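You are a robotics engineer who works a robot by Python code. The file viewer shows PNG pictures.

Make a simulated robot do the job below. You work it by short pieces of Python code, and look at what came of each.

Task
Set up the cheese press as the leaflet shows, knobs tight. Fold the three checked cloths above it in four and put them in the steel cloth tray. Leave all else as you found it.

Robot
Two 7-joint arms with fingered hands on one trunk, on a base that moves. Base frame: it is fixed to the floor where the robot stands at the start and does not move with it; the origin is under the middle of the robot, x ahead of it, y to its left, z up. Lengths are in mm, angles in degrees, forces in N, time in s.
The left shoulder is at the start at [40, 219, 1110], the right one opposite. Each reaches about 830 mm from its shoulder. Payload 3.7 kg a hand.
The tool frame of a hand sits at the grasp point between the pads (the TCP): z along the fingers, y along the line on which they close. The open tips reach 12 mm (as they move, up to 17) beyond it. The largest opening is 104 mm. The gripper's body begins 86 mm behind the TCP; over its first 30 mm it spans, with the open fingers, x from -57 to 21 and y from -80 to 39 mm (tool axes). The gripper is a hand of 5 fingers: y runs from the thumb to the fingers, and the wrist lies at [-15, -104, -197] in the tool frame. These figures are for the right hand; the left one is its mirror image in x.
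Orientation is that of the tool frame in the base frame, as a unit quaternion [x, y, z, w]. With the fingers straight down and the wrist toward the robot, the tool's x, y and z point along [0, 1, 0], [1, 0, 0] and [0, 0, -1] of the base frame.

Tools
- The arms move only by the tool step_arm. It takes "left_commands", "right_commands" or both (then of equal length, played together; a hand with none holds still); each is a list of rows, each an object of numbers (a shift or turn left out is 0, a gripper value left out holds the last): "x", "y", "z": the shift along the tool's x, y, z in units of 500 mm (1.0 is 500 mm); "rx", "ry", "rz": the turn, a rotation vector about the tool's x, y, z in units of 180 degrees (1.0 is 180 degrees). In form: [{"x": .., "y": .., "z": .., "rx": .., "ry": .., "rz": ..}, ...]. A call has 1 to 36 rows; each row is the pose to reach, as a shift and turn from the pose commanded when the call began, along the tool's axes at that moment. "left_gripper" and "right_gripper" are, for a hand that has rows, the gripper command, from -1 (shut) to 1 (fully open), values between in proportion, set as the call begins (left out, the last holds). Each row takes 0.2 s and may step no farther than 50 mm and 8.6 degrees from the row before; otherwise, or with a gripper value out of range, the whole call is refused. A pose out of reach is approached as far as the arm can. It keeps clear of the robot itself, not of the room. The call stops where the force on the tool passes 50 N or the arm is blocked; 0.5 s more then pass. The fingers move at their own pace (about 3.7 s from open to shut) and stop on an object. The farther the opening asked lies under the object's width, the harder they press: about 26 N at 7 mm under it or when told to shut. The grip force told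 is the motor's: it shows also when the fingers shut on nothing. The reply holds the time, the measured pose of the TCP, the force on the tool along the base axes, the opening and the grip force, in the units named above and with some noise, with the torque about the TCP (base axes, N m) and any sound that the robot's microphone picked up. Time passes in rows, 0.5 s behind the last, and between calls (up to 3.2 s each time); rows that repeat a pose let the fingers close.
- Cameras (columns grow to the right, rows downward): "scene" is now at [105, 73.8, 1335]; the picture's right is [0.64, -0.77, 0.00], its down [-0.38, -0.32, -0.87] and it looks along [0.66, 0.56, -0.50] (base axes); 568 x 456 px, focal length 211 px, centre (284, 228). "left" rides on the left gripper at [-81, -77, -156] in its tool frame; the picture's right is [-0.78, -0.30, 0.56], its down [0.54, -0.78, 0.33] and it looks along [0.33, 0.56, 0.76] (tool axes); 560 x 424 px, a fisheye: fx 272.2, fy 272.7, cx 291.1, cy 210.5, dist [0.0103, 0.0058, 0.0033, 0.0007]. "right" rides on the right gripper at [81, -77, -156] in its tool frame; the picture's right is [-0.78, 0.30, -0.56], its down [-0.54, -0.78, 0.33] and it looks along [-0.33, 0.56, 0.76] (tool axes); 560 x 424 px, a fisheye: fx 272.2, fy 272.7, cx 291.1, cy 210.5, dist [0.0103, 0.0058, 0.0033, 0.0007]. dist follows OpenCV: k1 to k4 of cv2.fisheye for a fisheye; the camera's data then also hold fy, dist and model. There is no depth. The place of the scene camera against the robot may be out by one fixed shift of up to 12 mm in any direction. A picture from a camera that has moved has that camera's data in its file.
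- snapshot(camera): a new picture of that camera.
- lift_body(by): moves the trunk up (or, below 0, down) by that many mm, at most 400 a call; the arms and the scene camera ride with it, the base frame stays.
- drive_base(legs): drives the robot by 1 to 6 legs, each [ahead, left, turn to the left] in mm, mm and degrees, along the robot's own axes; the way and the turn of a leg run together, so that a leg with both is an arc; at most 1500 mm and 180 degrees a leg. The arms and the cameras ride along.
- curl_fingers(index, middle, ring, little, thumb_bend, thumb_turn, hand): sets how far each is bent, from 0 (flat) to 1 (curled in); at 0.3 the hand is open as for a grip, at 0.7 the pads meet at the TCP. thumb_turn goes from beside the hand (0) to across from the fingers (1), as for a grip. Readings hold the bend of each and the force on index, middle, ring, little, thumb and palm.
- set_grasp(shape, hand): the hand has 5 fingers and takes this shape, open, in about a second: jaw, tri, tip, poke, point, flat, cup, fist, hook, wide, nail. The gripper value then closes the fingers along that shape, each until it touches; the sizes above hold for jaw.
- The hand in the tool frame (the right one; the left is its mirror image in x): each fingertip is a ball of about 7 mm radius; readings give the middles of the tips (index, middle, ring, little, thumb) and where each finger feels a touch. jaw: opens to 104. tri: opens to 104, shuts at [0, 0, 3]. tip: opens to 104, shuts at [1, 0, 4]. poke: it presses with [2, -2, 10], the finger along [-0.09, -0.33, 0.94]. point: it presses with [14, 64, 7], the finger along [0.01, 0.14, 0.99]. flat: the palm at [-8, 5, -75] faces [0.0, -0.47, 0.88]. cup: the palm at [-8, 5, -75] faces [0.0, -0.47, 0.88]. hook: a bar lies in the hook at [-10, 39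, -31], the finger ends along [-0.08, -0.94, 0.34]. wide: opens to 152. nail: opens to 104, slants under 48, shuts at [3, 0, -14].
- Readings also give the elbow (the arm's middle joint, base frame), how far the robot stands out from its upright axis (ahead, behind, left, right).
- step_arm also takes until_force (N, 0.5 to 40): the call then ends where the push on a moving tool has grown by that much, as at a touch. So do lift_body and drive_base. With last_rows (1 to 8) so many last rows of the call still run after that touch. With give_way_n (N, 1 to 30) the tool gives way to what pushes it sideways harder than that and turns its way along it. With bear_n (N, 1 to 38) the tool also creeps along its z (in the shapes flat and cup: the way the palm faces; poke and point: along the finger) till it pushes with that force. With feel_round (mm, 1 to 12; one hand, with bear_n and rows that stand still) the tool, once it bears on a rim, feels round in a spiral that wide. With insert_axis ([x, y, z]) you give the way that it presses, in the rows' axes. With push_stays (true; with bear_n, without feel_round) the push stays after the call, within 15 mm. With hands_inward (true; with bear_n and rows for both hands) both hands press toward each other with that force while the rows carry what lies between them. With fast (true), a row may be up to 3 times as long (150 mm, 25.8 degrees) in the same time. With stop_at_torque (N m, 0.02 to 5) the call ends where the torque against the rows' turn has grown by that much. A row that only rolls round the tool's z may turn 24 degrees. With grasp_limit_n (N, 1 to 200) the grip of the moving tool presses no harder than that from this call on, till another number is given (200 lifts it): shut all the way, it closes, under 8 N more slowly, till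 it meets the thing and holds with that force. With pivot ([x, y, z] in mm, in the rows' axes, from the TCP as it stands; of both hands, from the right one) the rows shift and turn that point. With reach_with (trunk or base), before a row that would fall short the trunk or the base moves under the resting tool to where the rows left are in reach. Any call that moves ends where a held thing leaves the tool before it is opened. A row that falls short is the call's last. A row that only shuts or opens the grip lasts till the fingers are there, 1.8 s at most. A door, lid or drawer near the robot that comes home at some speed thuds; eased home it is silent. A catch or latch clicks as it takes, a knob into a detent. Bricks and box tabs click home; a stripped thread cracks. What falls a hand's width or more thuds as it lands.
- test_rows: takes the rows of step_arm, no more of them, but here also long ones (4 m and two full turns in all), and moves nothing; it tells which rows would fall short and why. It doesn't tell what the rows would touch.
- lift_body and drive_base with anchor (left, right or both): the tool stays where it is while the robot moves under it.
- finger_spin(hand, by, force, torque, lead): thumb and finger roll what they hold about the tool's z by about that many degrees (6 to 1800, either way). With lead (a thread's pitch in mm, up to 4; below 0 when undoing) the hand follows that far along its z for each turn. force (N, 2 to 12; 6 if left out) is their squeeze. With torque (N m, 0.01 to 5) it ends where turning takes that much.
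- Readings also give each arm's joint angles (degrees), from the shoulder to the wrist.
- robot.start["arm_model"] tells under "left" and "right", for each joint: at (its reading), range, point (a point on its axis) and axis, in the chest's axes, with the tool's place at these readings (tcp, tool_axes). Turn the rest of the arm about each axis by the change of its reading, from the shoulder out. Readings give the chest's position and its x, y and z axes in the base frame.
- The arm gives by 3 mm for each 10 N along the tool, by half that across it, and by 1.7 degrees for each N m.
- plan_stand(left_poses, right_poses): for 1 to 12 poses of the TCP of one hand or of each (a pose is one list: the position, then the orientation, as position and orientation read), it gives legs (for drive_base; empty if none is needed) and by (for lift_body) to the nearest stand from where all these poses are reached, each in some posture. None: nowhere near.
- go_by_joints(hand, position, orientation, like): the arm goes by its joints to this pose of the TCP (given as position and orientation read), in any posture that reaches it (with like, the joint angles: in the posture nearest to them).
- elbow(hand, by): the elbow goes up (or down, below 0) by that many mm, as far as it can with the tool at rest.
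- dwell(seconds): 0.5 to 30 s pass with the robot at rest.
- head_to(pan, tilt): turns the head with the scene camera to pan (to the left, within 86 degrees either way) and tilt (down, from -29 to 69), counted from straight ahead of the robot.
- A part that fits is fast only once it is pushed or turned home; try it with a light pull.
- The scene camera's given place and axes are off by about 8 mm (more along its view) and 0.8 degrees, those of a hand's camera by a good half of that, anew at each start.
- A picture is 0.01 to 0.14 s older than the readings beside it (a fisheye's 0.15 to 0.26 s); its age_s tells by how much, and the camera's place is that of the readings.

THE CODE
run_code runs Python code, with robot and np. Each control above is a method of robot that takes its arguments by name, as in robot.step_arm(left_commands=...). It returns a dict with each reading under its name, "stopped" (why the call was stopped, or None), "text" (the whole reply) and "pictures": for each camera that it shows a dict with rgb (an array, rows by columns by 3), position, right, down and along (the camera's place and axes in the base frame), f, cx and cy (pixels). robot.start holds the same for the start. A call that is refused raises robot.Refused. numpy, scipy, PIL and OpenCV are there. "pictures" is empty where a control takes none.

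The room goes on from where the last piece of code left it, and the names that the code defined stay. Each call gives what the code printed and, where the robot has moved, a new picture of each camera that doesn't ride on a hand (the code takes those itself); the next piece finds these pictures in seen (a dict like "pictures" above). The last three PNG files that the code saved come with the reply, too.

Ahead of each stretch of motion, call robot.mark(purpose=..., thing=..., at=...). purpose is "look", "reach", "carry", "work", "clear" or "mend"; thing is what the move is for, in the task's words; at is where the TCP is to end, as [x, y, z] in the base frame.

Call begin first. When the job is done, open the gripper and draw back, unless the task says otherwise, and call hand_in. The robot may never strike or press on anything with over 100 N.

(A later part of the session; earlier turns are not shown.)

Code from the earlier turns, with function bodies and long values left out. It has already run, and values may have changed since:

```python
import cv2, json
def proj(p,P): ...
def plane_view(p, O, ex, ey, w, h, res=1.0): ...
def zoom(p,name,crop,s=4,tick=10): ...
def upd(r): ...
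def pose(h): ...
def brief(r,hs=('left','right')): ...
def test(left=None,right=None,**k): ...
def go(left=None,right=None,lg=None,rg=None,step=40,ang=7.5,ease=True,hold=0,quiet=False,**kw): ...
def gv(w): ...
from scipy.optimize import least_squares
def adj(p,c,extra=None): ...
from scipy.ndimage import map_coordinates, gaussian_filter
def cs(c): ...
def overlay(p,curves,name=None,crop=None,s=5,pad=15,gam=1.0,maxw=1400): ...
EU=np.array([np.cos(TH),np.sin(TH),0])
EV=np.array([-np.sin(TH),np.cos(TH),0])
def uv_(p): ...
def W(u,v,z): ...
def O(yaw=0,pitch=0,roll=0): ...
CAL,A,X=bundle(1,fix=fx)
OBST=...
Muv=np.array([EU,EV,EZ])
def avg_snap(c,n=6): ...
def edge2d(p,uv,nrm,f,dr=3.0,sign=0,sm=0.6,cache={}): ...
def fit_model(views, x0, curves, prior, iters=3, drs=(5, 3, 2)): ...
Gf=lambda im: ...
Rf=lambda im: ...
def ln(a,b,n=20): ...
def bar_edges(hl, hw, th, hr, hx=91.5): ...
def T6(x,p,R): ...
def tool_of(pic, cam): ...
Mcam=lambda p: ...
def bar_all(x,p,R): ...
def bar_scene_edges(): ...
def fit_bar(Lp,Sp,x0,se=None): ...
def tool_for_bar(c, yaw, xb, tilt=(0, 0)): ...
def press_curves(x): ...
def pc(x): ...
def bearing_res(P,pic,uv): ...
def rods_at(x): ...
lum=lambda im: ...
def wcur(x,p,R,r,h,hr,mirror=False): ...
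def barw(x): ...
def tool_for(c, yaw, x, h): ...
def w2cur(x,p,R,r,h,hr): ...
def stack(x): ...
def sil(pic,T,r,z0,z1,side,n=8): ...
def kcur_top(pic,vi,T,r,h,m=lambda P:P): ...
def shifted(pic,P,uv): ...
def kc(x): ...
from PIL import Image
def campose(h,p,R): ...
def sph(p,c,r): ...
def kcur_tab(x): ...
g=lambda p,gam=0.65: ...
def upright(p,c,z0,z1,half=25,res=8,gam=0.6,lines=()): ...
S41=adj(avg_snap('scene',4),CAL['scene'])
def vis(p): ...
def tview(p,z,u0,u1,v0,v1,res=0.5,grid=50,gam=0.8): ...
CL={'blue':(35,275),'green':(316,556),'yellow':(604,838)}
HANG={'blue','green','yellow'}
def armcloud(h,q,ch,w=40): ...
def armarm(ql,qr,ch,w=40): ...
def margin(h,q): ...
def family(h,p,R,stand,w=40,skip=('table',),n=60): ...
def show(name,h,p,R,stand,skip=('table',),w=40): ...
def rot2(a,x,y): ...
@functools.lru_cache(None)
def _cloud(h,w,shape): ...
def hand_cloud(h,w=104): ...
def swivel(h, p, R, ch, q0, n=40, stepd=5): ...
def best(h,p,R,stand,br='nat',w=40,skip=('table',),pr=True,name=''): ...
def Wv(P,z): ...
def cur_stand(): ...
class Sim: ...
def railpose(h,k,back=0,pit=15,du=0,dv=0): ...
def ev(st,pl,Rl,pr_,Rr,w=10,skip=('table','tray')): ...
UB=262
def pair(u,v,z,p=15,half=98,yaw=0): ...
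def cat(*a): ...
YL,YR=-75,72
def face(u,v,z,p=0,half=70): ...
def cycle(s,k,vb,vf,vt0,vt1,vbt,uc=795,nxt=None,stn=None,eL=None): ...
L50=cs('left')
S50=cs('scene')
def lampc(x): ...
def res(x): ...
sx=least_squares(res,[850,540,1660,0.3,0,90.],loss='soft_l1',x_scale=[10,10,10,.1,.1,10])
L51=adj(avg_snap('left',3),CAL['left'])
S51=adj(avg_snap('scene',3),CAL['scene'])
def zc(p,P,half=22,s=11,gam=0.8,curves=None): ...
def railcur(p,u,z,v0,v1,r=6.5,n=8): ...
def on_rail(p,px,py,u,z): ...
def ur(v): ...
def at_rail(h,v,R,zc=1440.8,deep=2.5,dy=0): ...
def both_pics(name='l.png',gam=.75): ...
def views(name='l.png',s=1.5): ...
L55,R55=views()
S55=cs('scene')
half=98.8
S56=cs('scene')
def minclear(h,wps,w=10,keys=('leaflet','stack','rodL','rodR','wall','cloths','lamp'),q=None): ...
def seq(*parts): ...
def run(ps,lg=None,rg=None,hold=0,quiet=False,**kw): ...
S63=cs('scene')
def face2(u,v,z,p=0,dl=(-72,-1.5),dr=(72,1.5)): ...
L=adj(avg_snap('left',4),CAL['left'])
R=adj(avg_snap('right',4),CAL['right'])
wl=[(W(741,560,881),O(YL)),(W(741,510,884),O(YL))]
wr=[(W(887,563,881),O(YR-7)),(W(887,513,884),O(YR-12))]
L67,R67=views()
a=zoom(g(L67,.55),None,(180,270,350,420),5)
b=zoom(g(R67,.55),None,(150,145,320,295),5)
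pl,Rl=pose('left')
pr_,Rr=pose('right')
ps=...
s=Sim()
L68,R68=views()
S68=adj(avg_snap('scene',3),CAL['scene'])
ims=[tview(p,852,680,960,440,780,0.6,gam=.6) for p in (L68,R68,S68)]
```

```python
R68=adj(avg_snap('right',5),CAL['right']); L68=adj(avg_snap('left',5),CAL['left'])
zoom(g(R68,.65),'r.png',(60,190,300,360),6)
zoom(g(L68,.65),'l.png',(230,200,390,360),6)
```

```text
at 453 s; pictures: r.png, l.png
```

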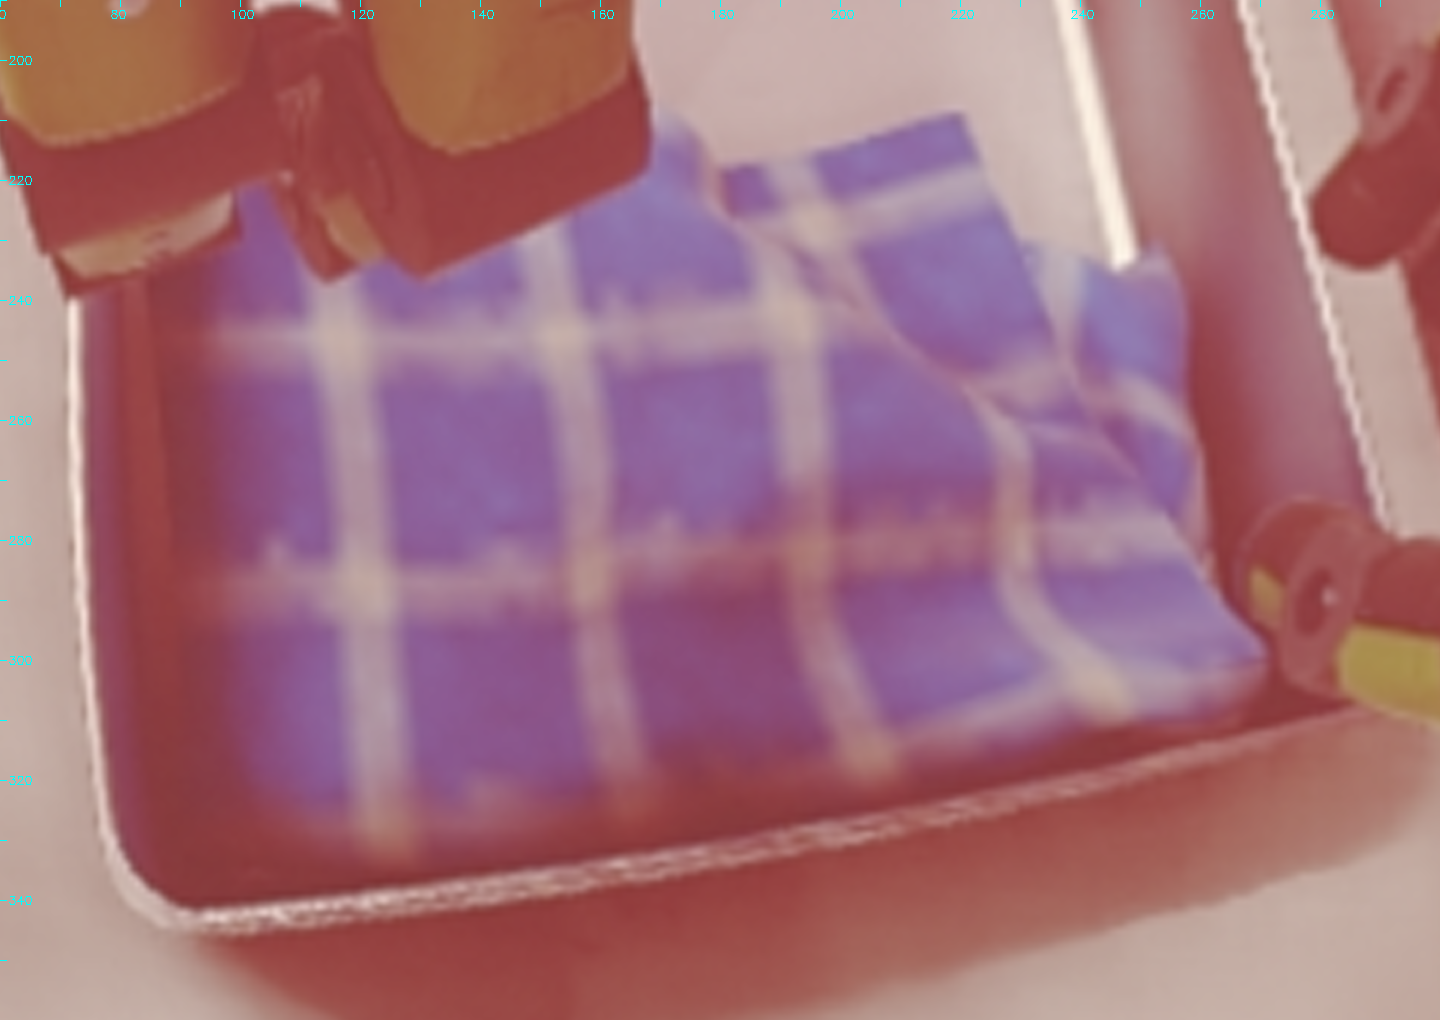

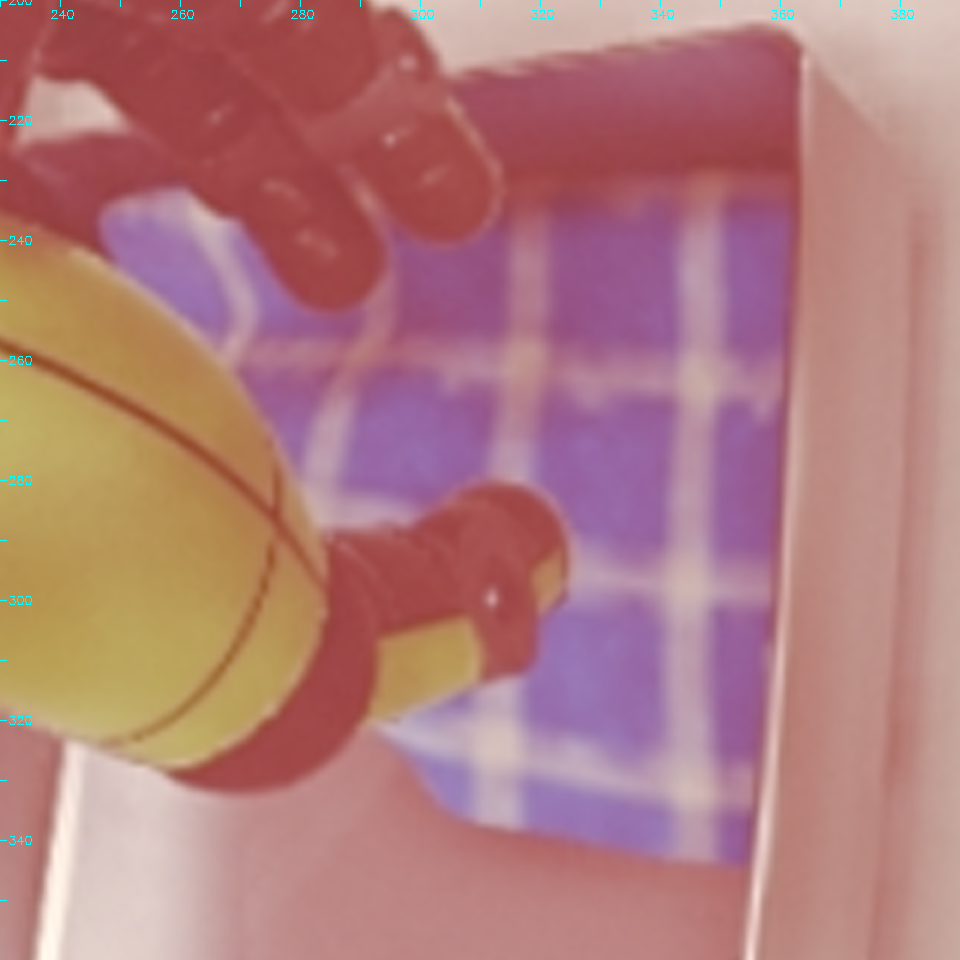

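```python
def bright_edge(p,seed):
    im=np.asarray(p['rgb']).astype(float); m=((im[...,1]>238)&(im[...,2]>200)).astype(np.uint8)
    n,lab=cv2.connectedComponents(m); k=lab[seed[1],seed[0]]; mm=(lab==k).astype(np.uint8)
    c=max(cv2.findContours(mm,cv2.RETR_EXTERNAL,cv2.CHAIN_APPROX_NONE)[0],key=len)[:,0]
    d=cv2.erode(im[...,1].astype(np.uint8),np.ones((5,5),np.uint8)); keep=(d[c[:,1],c[:,0]]>110)&(c[:,0]>2)
    return c[keep].astype(float)
E=[(S41,bright_edge(S41,(233,90))),(S50,bright_edge(S50,(234,102))),(S55,bright_edge(S55,(180,82))),(L50,bright_edge(L50,(62,155))),(L55,bright_edge(L55,(25,230))),(L51,bright_edge(L51,(12,240)))]
print([len(e) for p,e in E])
def lampc(x,n=720):
    nn=np.array([-np.cos(x[3])*np.cos(x[4]),np.sin(x[4]),-np.sin(x[3])*np.cos(x[4])]); a=np.cross(nn,[0,1,0]);a/=np.linalg.norm(a);b=np.cross(nn,a); th=np.linspace(0,2*np.pi,n)
    Q=x[:3]+x[5]*(np.outer(np.cos(th),a)+np.outer(np.sin(th),b)); return Q,Q@Muv,nn
print(np.allclose(lampc(sx.x)[1][0],W(*lampc(sx.x)[0][0])))
def res(x):
    P=lampc(x)[1]; return np.concatenate([np.linalg.norm(np.nan_to_num(proj(p,P),nan=1e4)[None]-e[::4,None],axis=2).min(1) for p,e in E])
for x0 in ([850,540,1660,0.5,0,80.],[815,520,1660,-0.2,-0.5,80.],[815,520,1660,0.6,-0.3,80.]):
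    s_=least_squares(res,x0,loss='soft_l1',x_scale=[10,10,10,.1,.1,10]); Q=lampc(s_.x)[0]; print(s_.x.round(2),round(np.abs(res(s_.x)).mean(),2),Q.min(0).round(),Q.max(0).round(),Q[np.argmin(Q[:,2])].round())
    if x0[0]==850 or s_.cost<bs.cost: bs=s_
a=overlay(L51,[lampc(bs.x,80)[1]],None,crop=(0,130,140,300),s=4); b=overlay(S55,[lampc(bs.x,80)[1]],None,crop=(110,0,280,170),s=4); c=overlay(L50,[lampc(bs.x,80)[1]],None,crop=(0,70,160,240),s=4)
Image.fromarray(np.hstack([a,b,c])).save('s.png')
```

```text
[184, 184, 213, 344, 159, 97]
True
[ 8.15260e+02  5.23610e+02  1.66641e+03 -3.00000e-01 -3.90000e-01
  8.10200e+01] 3.74 [ 777.  449. 1589.] [ 853.  599. 1744.] [ 795.  514. 1589.]
[ 8.15160e+02  5.23600e+02  1.66647e+03 -3.10000e-01 -3.90000e-01
  8.11000e+01] 3.74 [ 777.  449. 1589.] [ 854.  599. 1744.] [ 794.  514. 1589.]
[ 8.15160e+02  5.23610e+02  1.66647e+03 -3.10000e-01 -3.90000e-01
  8.11100e+01] 3.74 [ 777.  449. 1589.] [ 854.  599. 1744.] [ 794.  514. 1589.]
at 453 s; pictures: s.png
```

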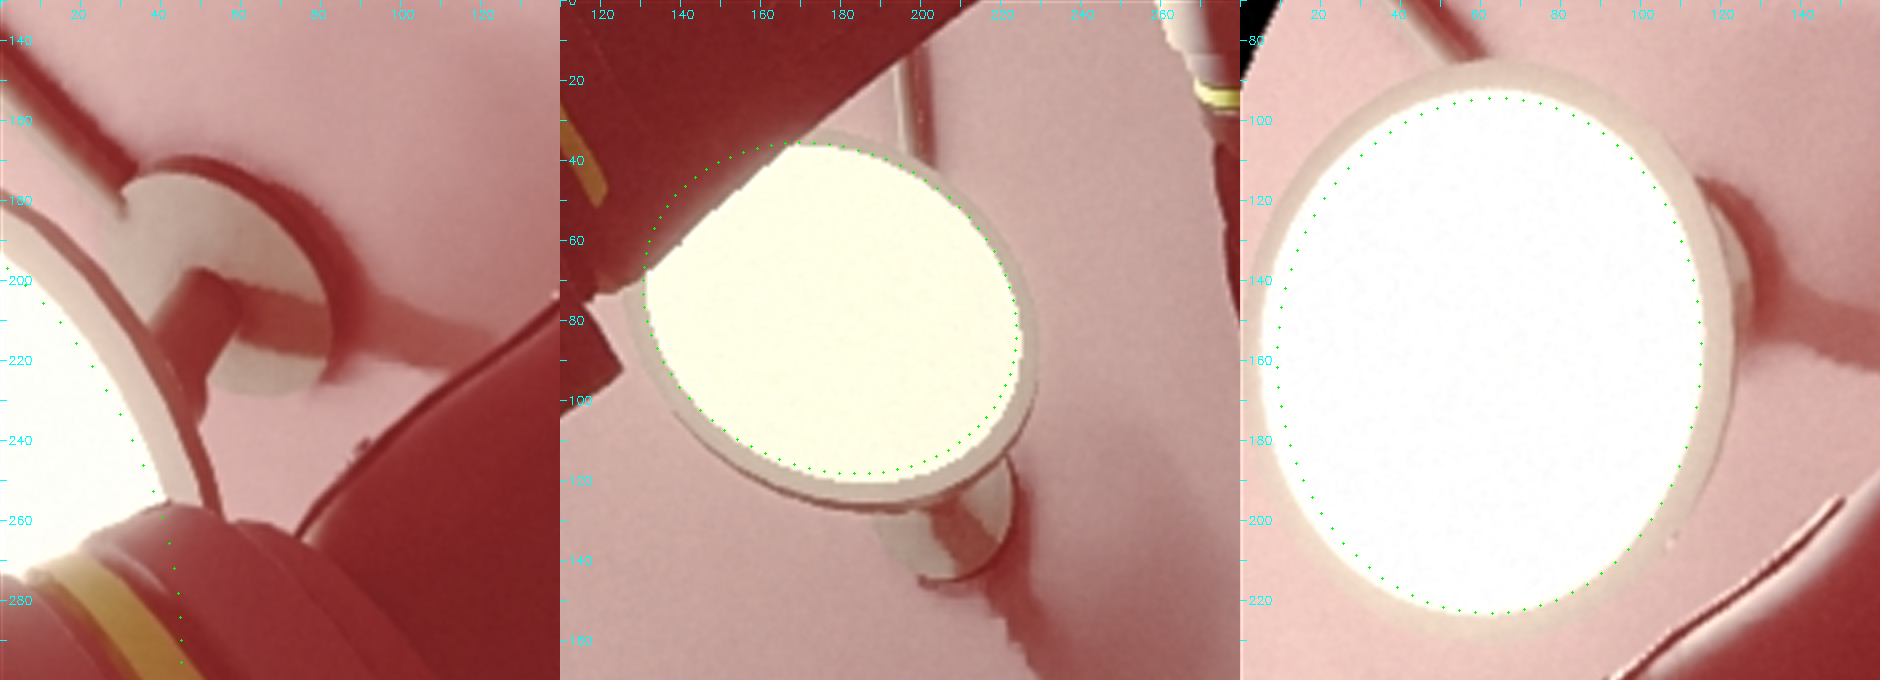

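```python
xl=bs.x.copy(); xl[5]=94; Q,_,nn=lampc(xl,60)
LQ=np.vstack([Q,xl[:3]+(Q-xl[:3])*.6,Q-nn*22,xl[:3]+(Q-xl[:3])*.75-nn*55,xl[:3][None]])
OBST['lamp']=lambda P:np.linalg.norm(P[:,None]-LQ[None],axis=2).min(1)-2
CL['green']=(314,551); CL['yellow']=(601,836)
print('green',on_rail(S51,180,192,818,1448),on_rail(S51,290,192,816,1448),'yellow',on_rail(S51,72,193,822,1448),on_rail(S51,161,192,820,1448))
vc=433
wl,wr=cat(([(W(712,560,1070),O(-40,8,-4))],[(W(790,440,1040),O(35,10,4))]),pair(705,490,1200,15,half),pair(705,450,1380,28,half),pair(735,vc,1455,38,half),pair(770,vc,1462,40,half))
s=Sim(); s.w=48; s.move('up',wl,wr)
s.move('grasp',*cat(pair(808,vc,1455,40,half),pair(820,vc,1443,40,half)),skip=('cloths','rail')); s.w=10; HANG.discard('green')
s.move('lift',*cat(pair(804,vc,1462,40,half),pair(760,vc,1478,38,half),pair(700,vc,1505,28,half),pair(660,vc,1495,18,half),pair(680,vc,1330,8,half)),skip=('rail',))
s.drive('to fold',UB,240,7.4); print(uv_(s.pose('left')[0]),uv_(s.pose('right')[0])); HANG.add('green')
t=test(left=wl,right=wr,step=35)
```

```text
green 552.6 314.5 yellow 844.1 600.3
up: err0.002 aa38
    L q[144, 3, -93, 80, 72, -64, 82] el1481 mg24 j6>27 {'leaflet': 24, 'cloths': 17, 'lamp': 42, 'rail': 24}
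    R q[163, 69, -109, 106, 80, -70, 47] el1346 mg2 j6>14 {'cloths': 17, 'rail': 24}
grasp: err0.002 aa38
    L q[139, 0, -96, 73, 69, -59, 79] el1462 mg23 j6>59 {'lamp': 29}
    R q[158, 67, -112, 102, 77, -62, 47] el1348 mg8 j6>62 {}
lift: err0.001 aa38
    L q[139, 5, -88, 90, 96, -77, 83] el1463 mg19 j6>60 {'cloths': 36, 'lamp': 23}
    R q[160, 75, -104, 115, 99, -95, 53] el1314 mg2 j6>63 {}
to fold: err0.000 aa38
    L q[139, 5, -88, 90, 96, -77, 83] el1463 mg28 j6>77 {}
    R q[160, 75, -104, 115, 99, -95, 53] el1314 mg10 j6>95 {}
[ 656.5  104.8 1330. ] [ 621.4  -89.7 1330. ]
19 rows: every row is in reach
left fingertips at the last pose, as now bent (base frame): [[713.0, 619.0, 1473.0], [713.0, 636.0, 1471.0], [653.0, 654.0, 1495.0], [647.0, 666.0, 1499.0], [679.0, 623.0, 1445.0]]
right fingertips at the last pose, as now bent (base frame): [[734.0, 443.0, 1474.0], [738.0, 427.0, 1472.0], [685.0, 392.0, 1497.0], [682.0, 380.0, 1498.0], [703.0, 430.0, 1446.0]]
at 453 s; pictures: scene
```

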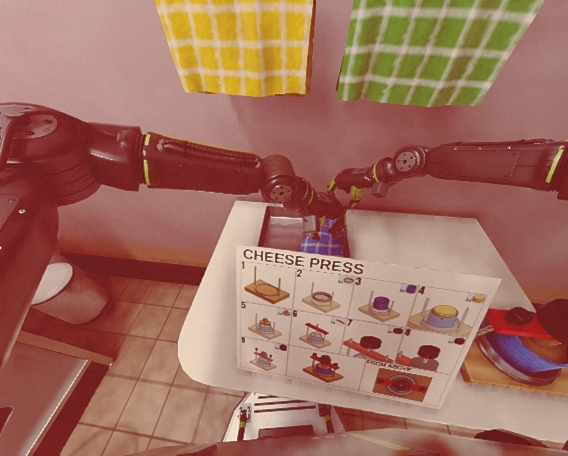

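```python
robot.mark(purpose='reach',thing='green checked cloth',at=W(820,335,1443).tolist())
r=go(left=wl,right=wr,lg=gv(48),rg=gv(48),step=35,hold=2)
S70=adj(avg_snap('scene',4),CAL['scene']); L70=adj(avg_snap('left',3),CAL['left']); R70=adj(avg_snap('right',3),CAL['right'])
Image.fromarray(np.hstack([L70['rgb'],R70['rgb']]).astype(np.uint8)).resize((1680,636),Image.LANCZOS).save('l.png')
Image.fromarray(tview(S70,852,680,960,440,780,0.4,gam=.6)).save('s.png'); print(cur_stand())
A=[zc(L70,W(820,575,1440),curves=railcur(L70,820,1440.8,558,596,8)),zc(R70,W(820,570,1440),curves=railcur(R70,820,1440.8,558,596,8))]
B=[zc(L70,W(820,300,1440),curves=railcur(L70,820,1440.8,270,310,8)),zc(R70,W(820,305,1440),curves=railcur(R70,820,1440.8,270,310,8))]
Image.fromarray(np.vstack([np.hstack(A),np.hstack(B)])).save('r.png')
```

```text
t 457.9 stopped: None
left p [693.2, 625.7, 1462.5] y [0.76 0.1  0.64] z [ 0.65 -0.09 -0.75] F [-0.3, -0.3, 0.1] T [0.01, 0.01, 0.06] w 46.9 gf 0.0 ff [0.0, 0.0, 0.0, 0.1, 0.0, 0.1] q [143.9, 2.4, -92.8, 78.8, 71.6, -64.9, 81.3] el [337.0, 896.0, 1480.0]
right p [717.1, 430.6, 1463.2] y [0.76 0.1  0.65] z [ 0.61  0.26 -0.75] F [-0.1, -0.2, 0.3] T [0.01, 0.04, 0.03] w 46.0 gf 0.0 ff [0.0, 0.0, 0.0, 0.0, 0.1, 0.1] q [148.0, 70.0, -89.6, 105.7, 76.6, -75.6, 46.1] el [441.1, 171.1, 1330.9]
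  >> left joints allow a turn about the tool's z of: [100.0, -50.0]
  >> right joints allow a turn about the tool's z of: [140.0, -130.0]
(np.float64(265.6), np.float64(593.5), np.float64(17.62679451233499), np.float64(1222.6))
at 458 s; pictures: scene, l.png, s.png, r.png
```

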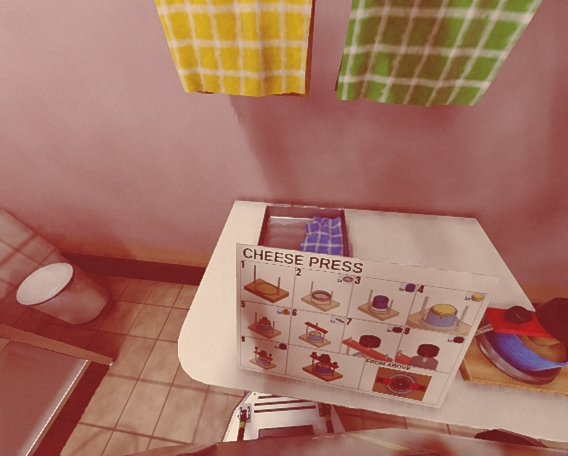

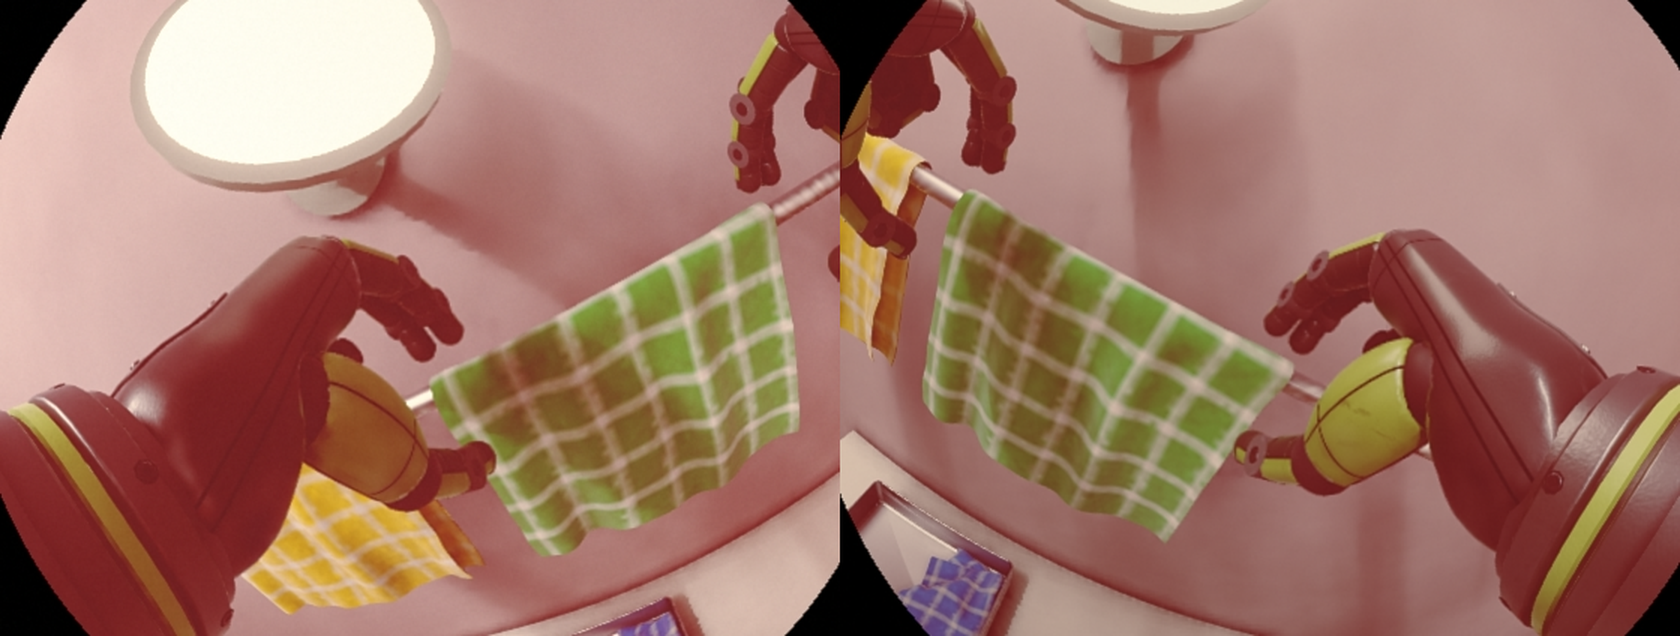

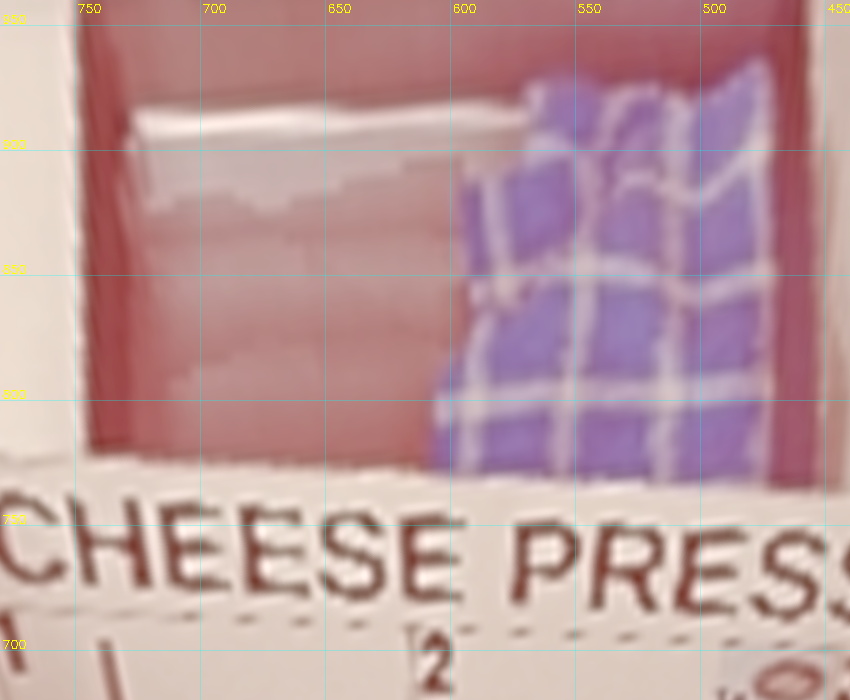

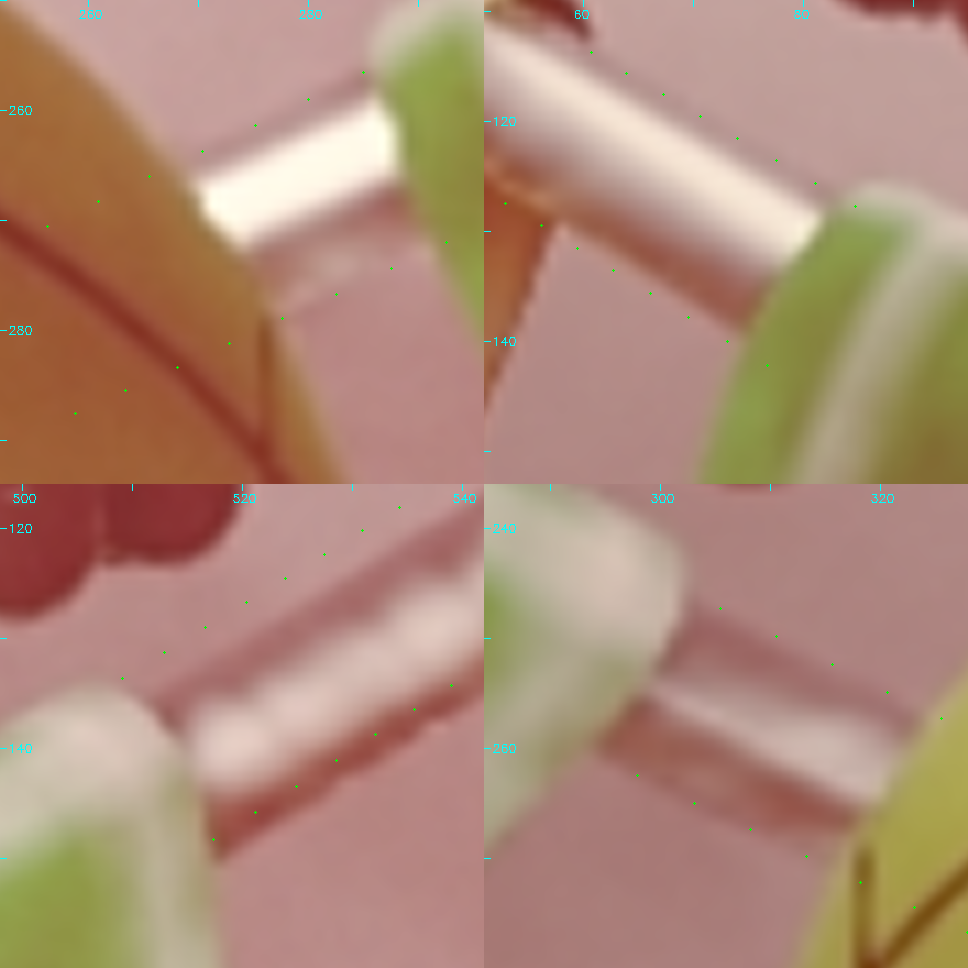

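```python
def far_edge(p,v0,v1):
    im=plane_view(p,W(1030,v1,846.7),-EV,-EU,v1-v0,100,0.5).astype(float)[...,1]; out=[]
    for c in np.array_split(np.arange(im.shape[1]),3):
        pr=gaussian_filter(im[:,c].mean(1),2); out.append(round(1030-0.5*np.argmax(np.gradient(pr)),1))
    return out
print('S56',far_edge(S56,120,240),far_edge(S56,340,400),'S63',far_edge(S63,260,420),'S70',far_edge(S70,30,240),far_edge(S70,260,420),far_edge(S70,770,860))
for u in (816,820,824): print(u,'left edge',on_rail(L70,287,257,u-6,1446),on_rail(R70,81,131,u-6,1446),'right edge',on_rail(R70,301,247,u-6,1446),on_rail(L70,514,140,u-6,1446))
Image.fromarray(overlay(L70,[lampc(xl,80)[1]],None,crop=(60,0,330,170),s=4)).save('s.png')
```

```text
S56 [np.float64(985.0), np.float64(984.0), np.float64(983.5)] [np.float64(955.5), np.float64(960.0), np.float64(949.5)] S63 [np.float64(972.0), np.float64(986.5), np.float64(986.0)] S70 [np.float64(986.5), np.float64(985.5), np.float64(985.5)] [np.float64(988.5), np.float64(988.0), np.float64(987.0)] [np.float64(993.0), np.float64(992.5), np.float64(992.5)]
816 left edge 552.8 552.2 right edge 317.5 316.6
820 left edge 554.0 554.8 right edge 316.4 314.0
824 left edge 555.1 557.3 right edge 315.3 311.5
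at 458 s; pictures: s.png
```

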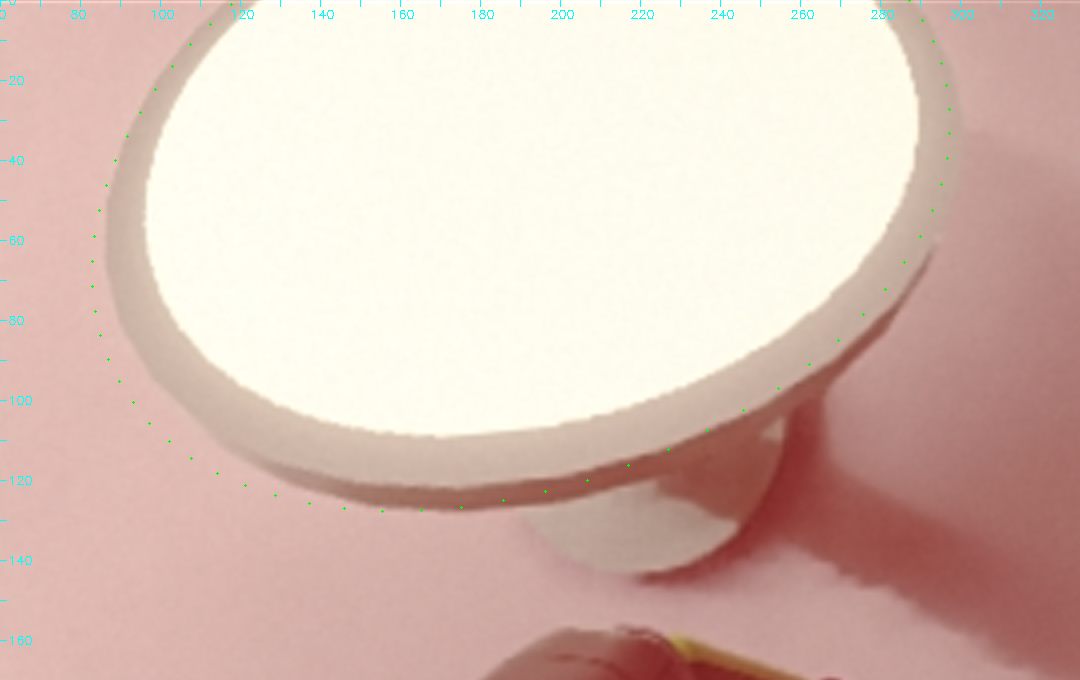

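```python
RL=O(-0.6,40,-10); RR=O(-0.6,40,10)
pl=W(823,534,1439.6)-RL.apply([0,0,2]); pr_=W(821,336,1440.3)-RR.apply([0,-1.5,2]); bk=O(0,40,0).apply([0,0,-1])
wl=[(pl+bk*24,RL),(pl,RL)]; wr=[(pr_+bk*24,RR),(pr_,RR)]
s=Sim(); s.w=48; s.move('in',wl,wr,skip=('cloths','rail'))
r=go(left=wl,right=wr,step=11,hold=1)
L71,R71=both_pics('r.png')
```

```text
in: err0.002 aa38
    L q[138, 1, -96, 73, 68, -59, 78] el1458 mg24 j6>59 {'lamp': 27}
    R q[142, 68, -93, 102, 72, -68, 46] el1330 mg23 j6>68 {}
t 460.4 stopped: None
left p [747.7, 635.9, 1440.2] y [0.76 0.09 0.64] z [ 0.65 -0.1  -0.76] F [-0.5, -0.4, -0.2] T [0.01, -0.05, 0.07] w 46.9 gf 0.1 ff [0.1, 0.0, 0.0, 0.0, 0.0, 0.0] q [138.2, 0.3, -95.8, 72.1, 68.9, -58.4, 78.0] el [365.0, 893.1, 1458.0]
right p [772.0, 439.7, 1441.9] y [0.76 0.1  0.64] z [ 0.61  0.24 -0.75] F [-0.4, 0.0, 0.5] T [-0.02, 0.06, 0.0] w 46.0 gf 0.1 ff [0.0, 0.0, 0.1, 0.0, 0.0, 0.1] q [140.9, 68.1, -91.2, 101.6, 71.9, -68.3, 45.6] el [458.0, 181.0, 1328.9]
  >> left joints allow a turn about the tool's z of: [90.0, -40.0]
  >> right joints allow a turn about the tool's z of: [140.0, -120.0]
at 460 s; pictures: scene, r.png
```

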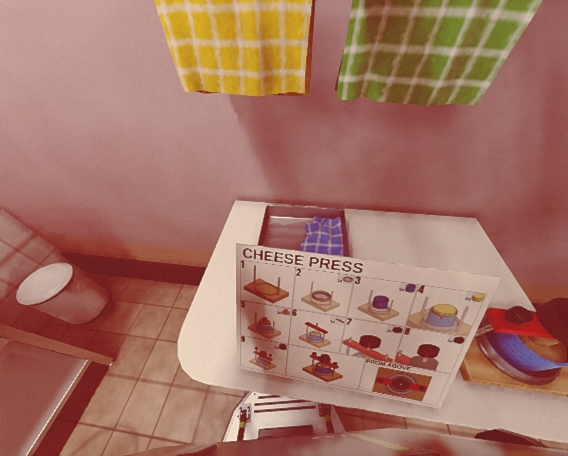

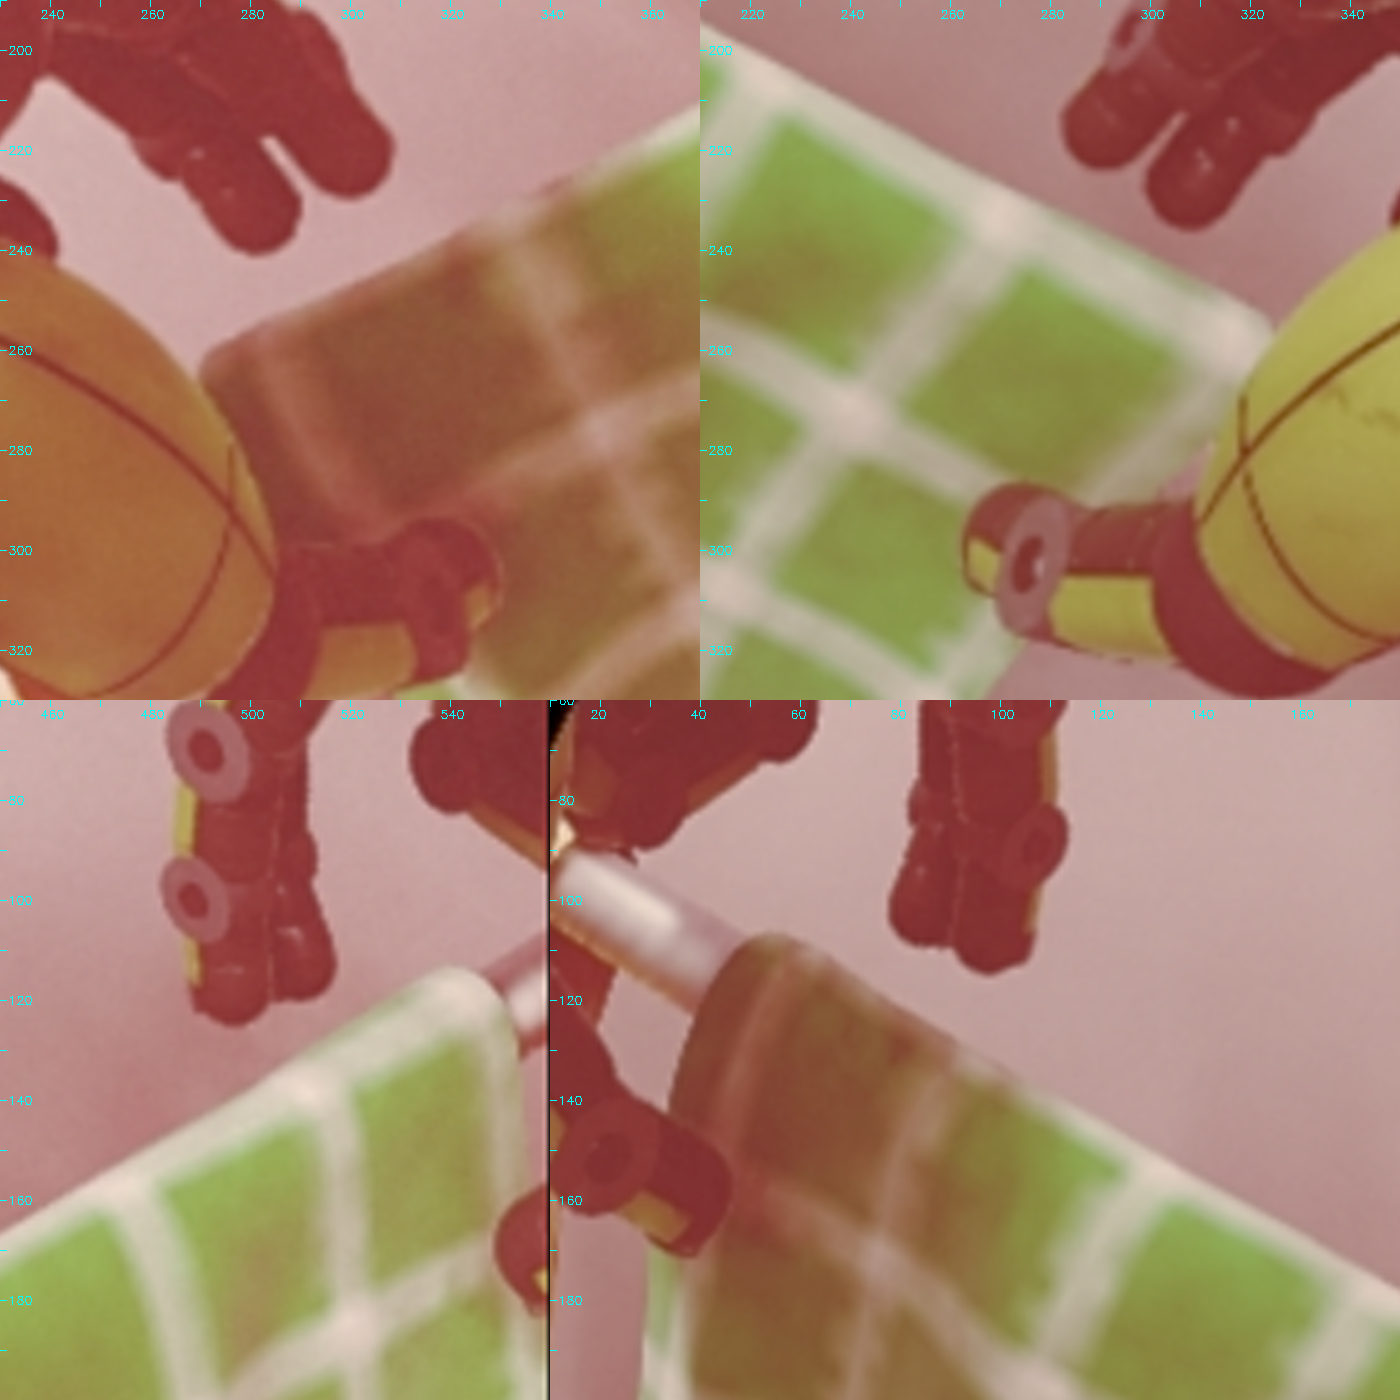

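```python
def rail_pinch():
    r=upd(robot.step_arm(left_commands=[{'z':0}]*4,right_commands=[{'z':0}]*4,left_gripper=-1,right_gripper=-1,grasp_limit_n=12)); brief(r,('left','right'))
    print(r['left_fingertips'],r['right_fingertips'])
rail_pinch()
robot.mark(purpose='carry',thing='green checked cloth',at=W(880,78,868).tolist())
rows=[{'z':-1.8*i/500} for i in range(1,14)]
r=upd(robot.step_arm(left_commands=rows+rows[-1:],right_commands=rows+rows[-1:])); brief(r,('left','right')); print(r['left_fingertips'],r['right_fingertips'])
L72,R72=both_pics('r.png'); _=views()
```

```text
t 463.7 stopped: None
left p [745.8, 636.5, 1443.1] y [0.76 0.09 0.64] z [ 0.65 -0.1  -0.75] F [-1.7, -0.7, 6.3] T [-0.01, -0.1, 0.11] w 6.5 gf 7.0 ff [1.8, 0.1, 0.0, 0.1, 2.0, 0.0] q [138.2, 0.3, -95.6, 71.8, 69.0, -58.4, 77.9] el [365.0, 893.1, 1458.0]
right p [771.2, 439.6, 1443.5] y [0.76 0.09 0.65] z [ 0.61  0.25 -0.75] F [1.2, -0.2, 3.0] T [0.03, 0.01, 0.01] w 11.0 gf 11.7 ff [0.3, 1.4, 0.0, 0.0, 0.1, 0.0] q [140.9, 68.0, -91.2, 101.4, 71.9, -68.2, 45.6] el [458.0, 181.0, 1328.9]
  >> left joints allow a turn about the tool's z of: [90.0, -40.0]
  >> right joints allow a turn about the tool's z of: [140.0, -120.0]
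[[-9.9, 13.2, 5.0], [9.4, 15.8, 5.4], [24.4, -5.8, -64.4], [37.0, -6.6, -69.7], [0.0, -12.9, 3.5]] [[8.8, 17.3, 5.0], [-8.0, 16.7, 4.5], [-25.5, -5.7, -65.5], [-37.0, -5.2, -69.8], [0.4, -13.5, 3.0]]
t 466.7 stopped: None
left p [732.2, 637.9, 1458.0] y [0.76 0.09 0.64] z [ 0.65 -0.1  -0.76] F [-0.5, -1.0, -0.3] T [0.01, -0.05, 0.07] w 4.7 gf 11.6 ff [0.0, 0.0, 0.0, 0.1, 0.0, 0.1] q [139.8, 1.3, -93.8, 72.4, 70.6, -60.3, 76.2] el [356.0, 896.2, 1463.9]
right p [757.3, 433.7, 1459.6] y [0.76 0.1  0.64] z [ 0.61  0.24 -0.75] F [-0.2, 0.8, 0.3] T [-0.02, 0.04, -0.03] w 7.3 gf 12.5 ff [0.0, 0.0, 0.1, 0.1, 0.1, 0.0] q [142.9, 67.5, -89.4, 100.4, 73.9, -71.4, 44.0] el [456.0, 181.1, 1334.0]
  >> left joints allow a turn about the tool's z of: [90.0, -40.0]
  >> right joints allow a turn about the tool's z of: [140.0, -120.0]
[[-9.6, 7.8, 4.4], [8.1, 9.1, 3.2], [24.4, -3.6, -64.8], [37.0, -6.6, -69.7], [-1.9, -5.3, 1.7]] [[7.7, 9.1, 2.8], [-8.8, 9.1, 2.3], [-25.0, -4.3, -64.7], [-36.8, -4.7, -70.8], [-0.3, -3.3, 0.8]]
at 468 s; pictures: scene, r.png, l.png
```

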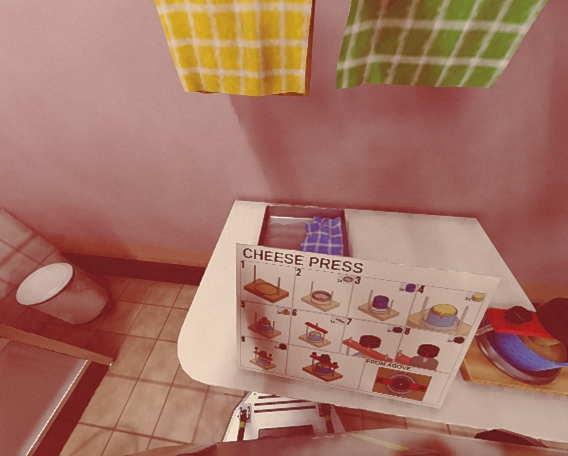

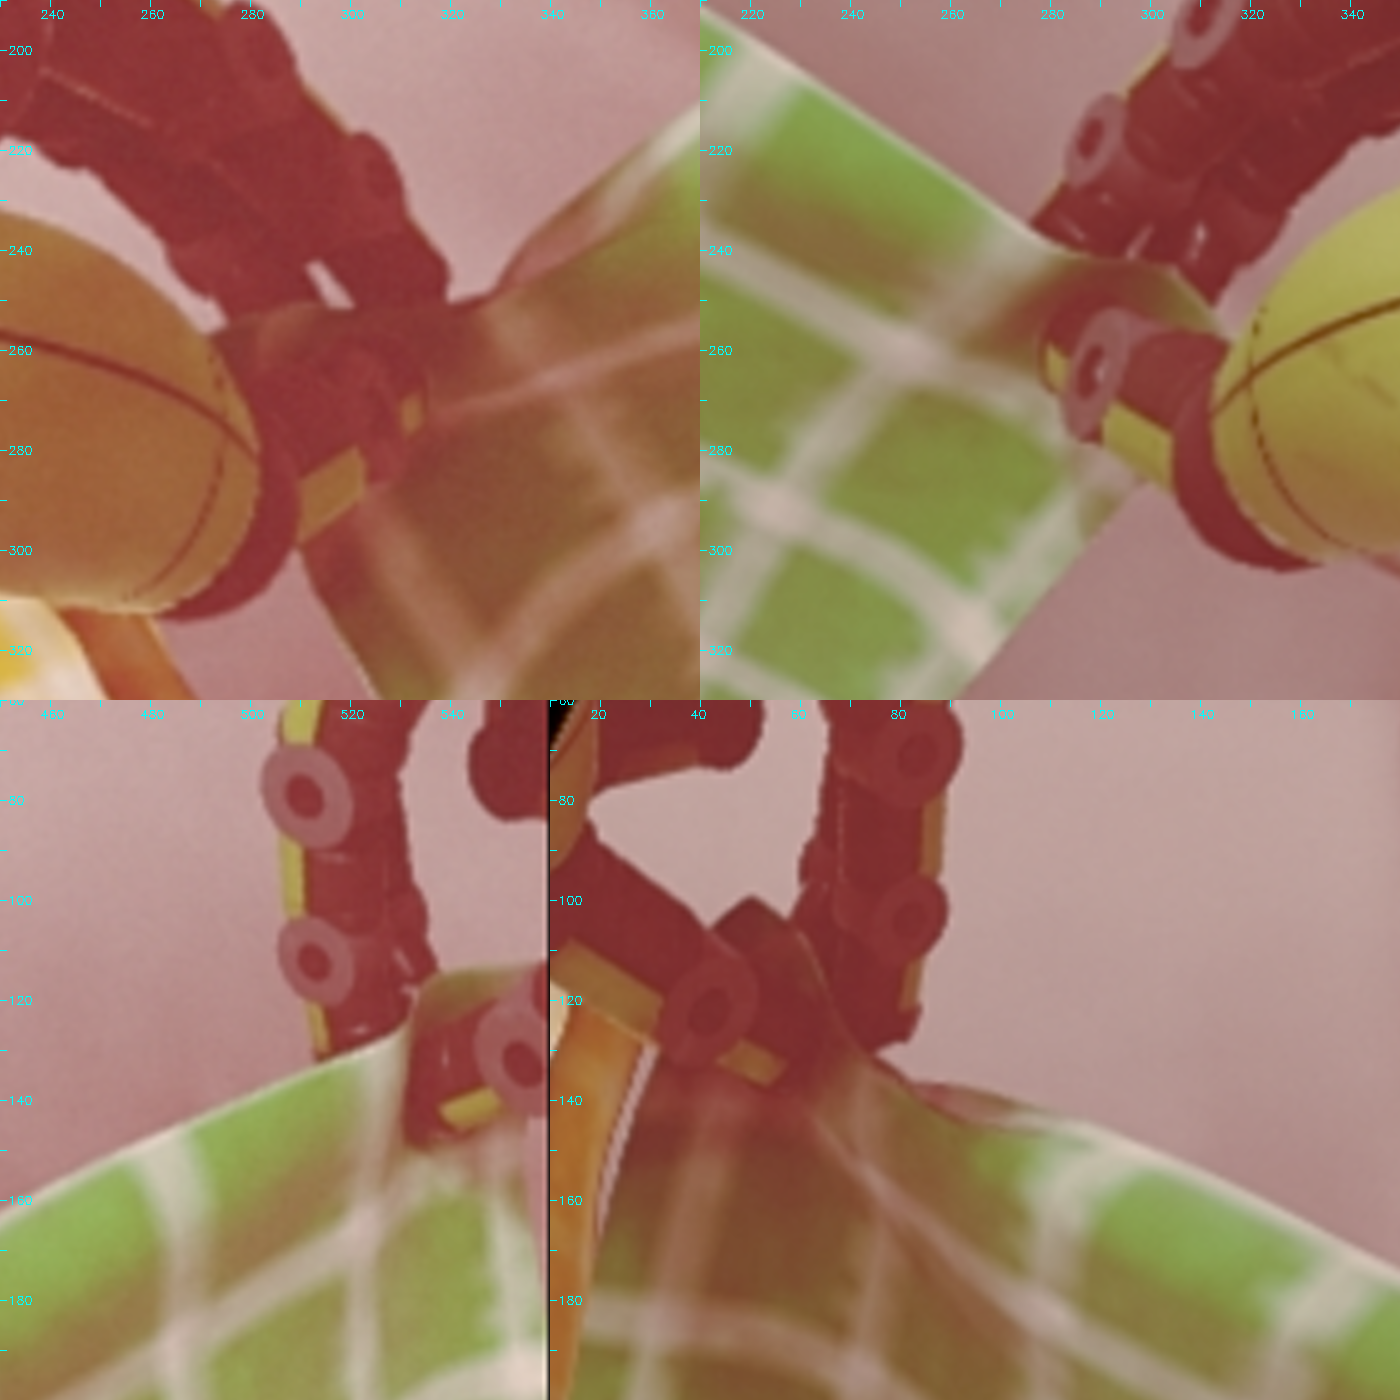

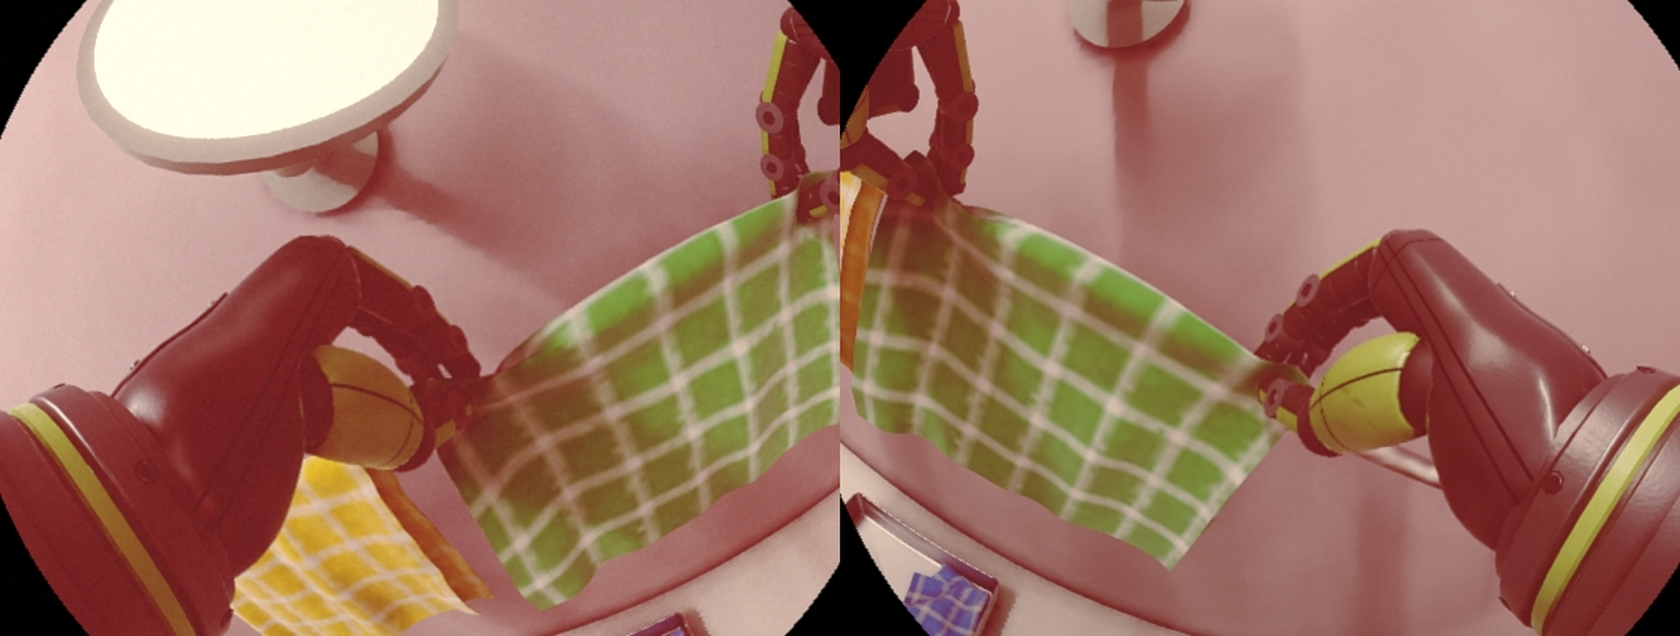

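```python
HANG.discard('green'); half=99.5; vc=435
wl,wr=cat(pair(760,vc,1478,38,half+1),pair(700,vc+5,1505,28,half),pair(658,vc+20,1490,18,half,3),pair(690,vc+60,1330,8,half,8),pair(710,vc+80,1270,5,half,10))
s=Sim(); s.w=10; s.move('off',wl,wr,skip=('rail',)); s.drive('to fold',UB,240,7.4); print(uv_(s.pose('left')[0]),uv_(s.pose('right')[0]))
r=go(left=wl,right=wr,step=24,hold=1)
L73,R73=views('r.png'); S73=cs('scene')
```

```text
off: err0.002 aa38
    L q[134, 16, -94, 102, 92, -78, 92] el1440 mg19 j6>62 {'lamp': 25}
    R q[134, 68, -94, 116, 95, -82, 54] el1317 mg11 j6>73 {}
to fold: err0.000 aa40
    L q[134, 16, -94, 102, 92, -78, 92] el1440 mg36 j6>78 {}
    R q[134, 68, -94, 116, 95, -82, 54] el1317 mg28 j6>82 {}
[ 685.3  183.2 1270. ] [ 684.4  -15.8 1269.9]
t 472.0 stopped: None
left p [607.5, 696.0, 1269.4] y [0.95 0.3  0.09] z [ 0.13 -0.14 -0.98] F [0.1, -0.1, 0.0] T [0.01, 0.02, 0.0] w 4.7 gf 12.0 ff [0.1, 0.0, 0.0, 0.0, 0.1, 0.1] q [134.7, 15.1, -94.0, 102.1, 91.7, -78.0, 92.8] el [349.0, 972.9, 1442.0]
right p [667.1, 507.1, 1270.2] y [0.95 0.29 0.09] z [ 0.03  0.19 -0.98] F [-0.6, -0.1, 0.6] T [-0.02, -0.02, -0.01] w 6.9 gf 11.6 ff [0.1, 0.0, 0.1, 0.1, 0.0, 0.1] q [130.7, 68.4, -89.3, 115.9, 94.3, -83.8, 53.6] el [473.9, 184.8, 1312.0]
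  >> left joints allow a turn about the tool's z of: [170.0, -90.0]
  >> right joints allow a turn about the tool's z of: [140.0, -140.0]
at 473 s; pictures: scene, r.png
```

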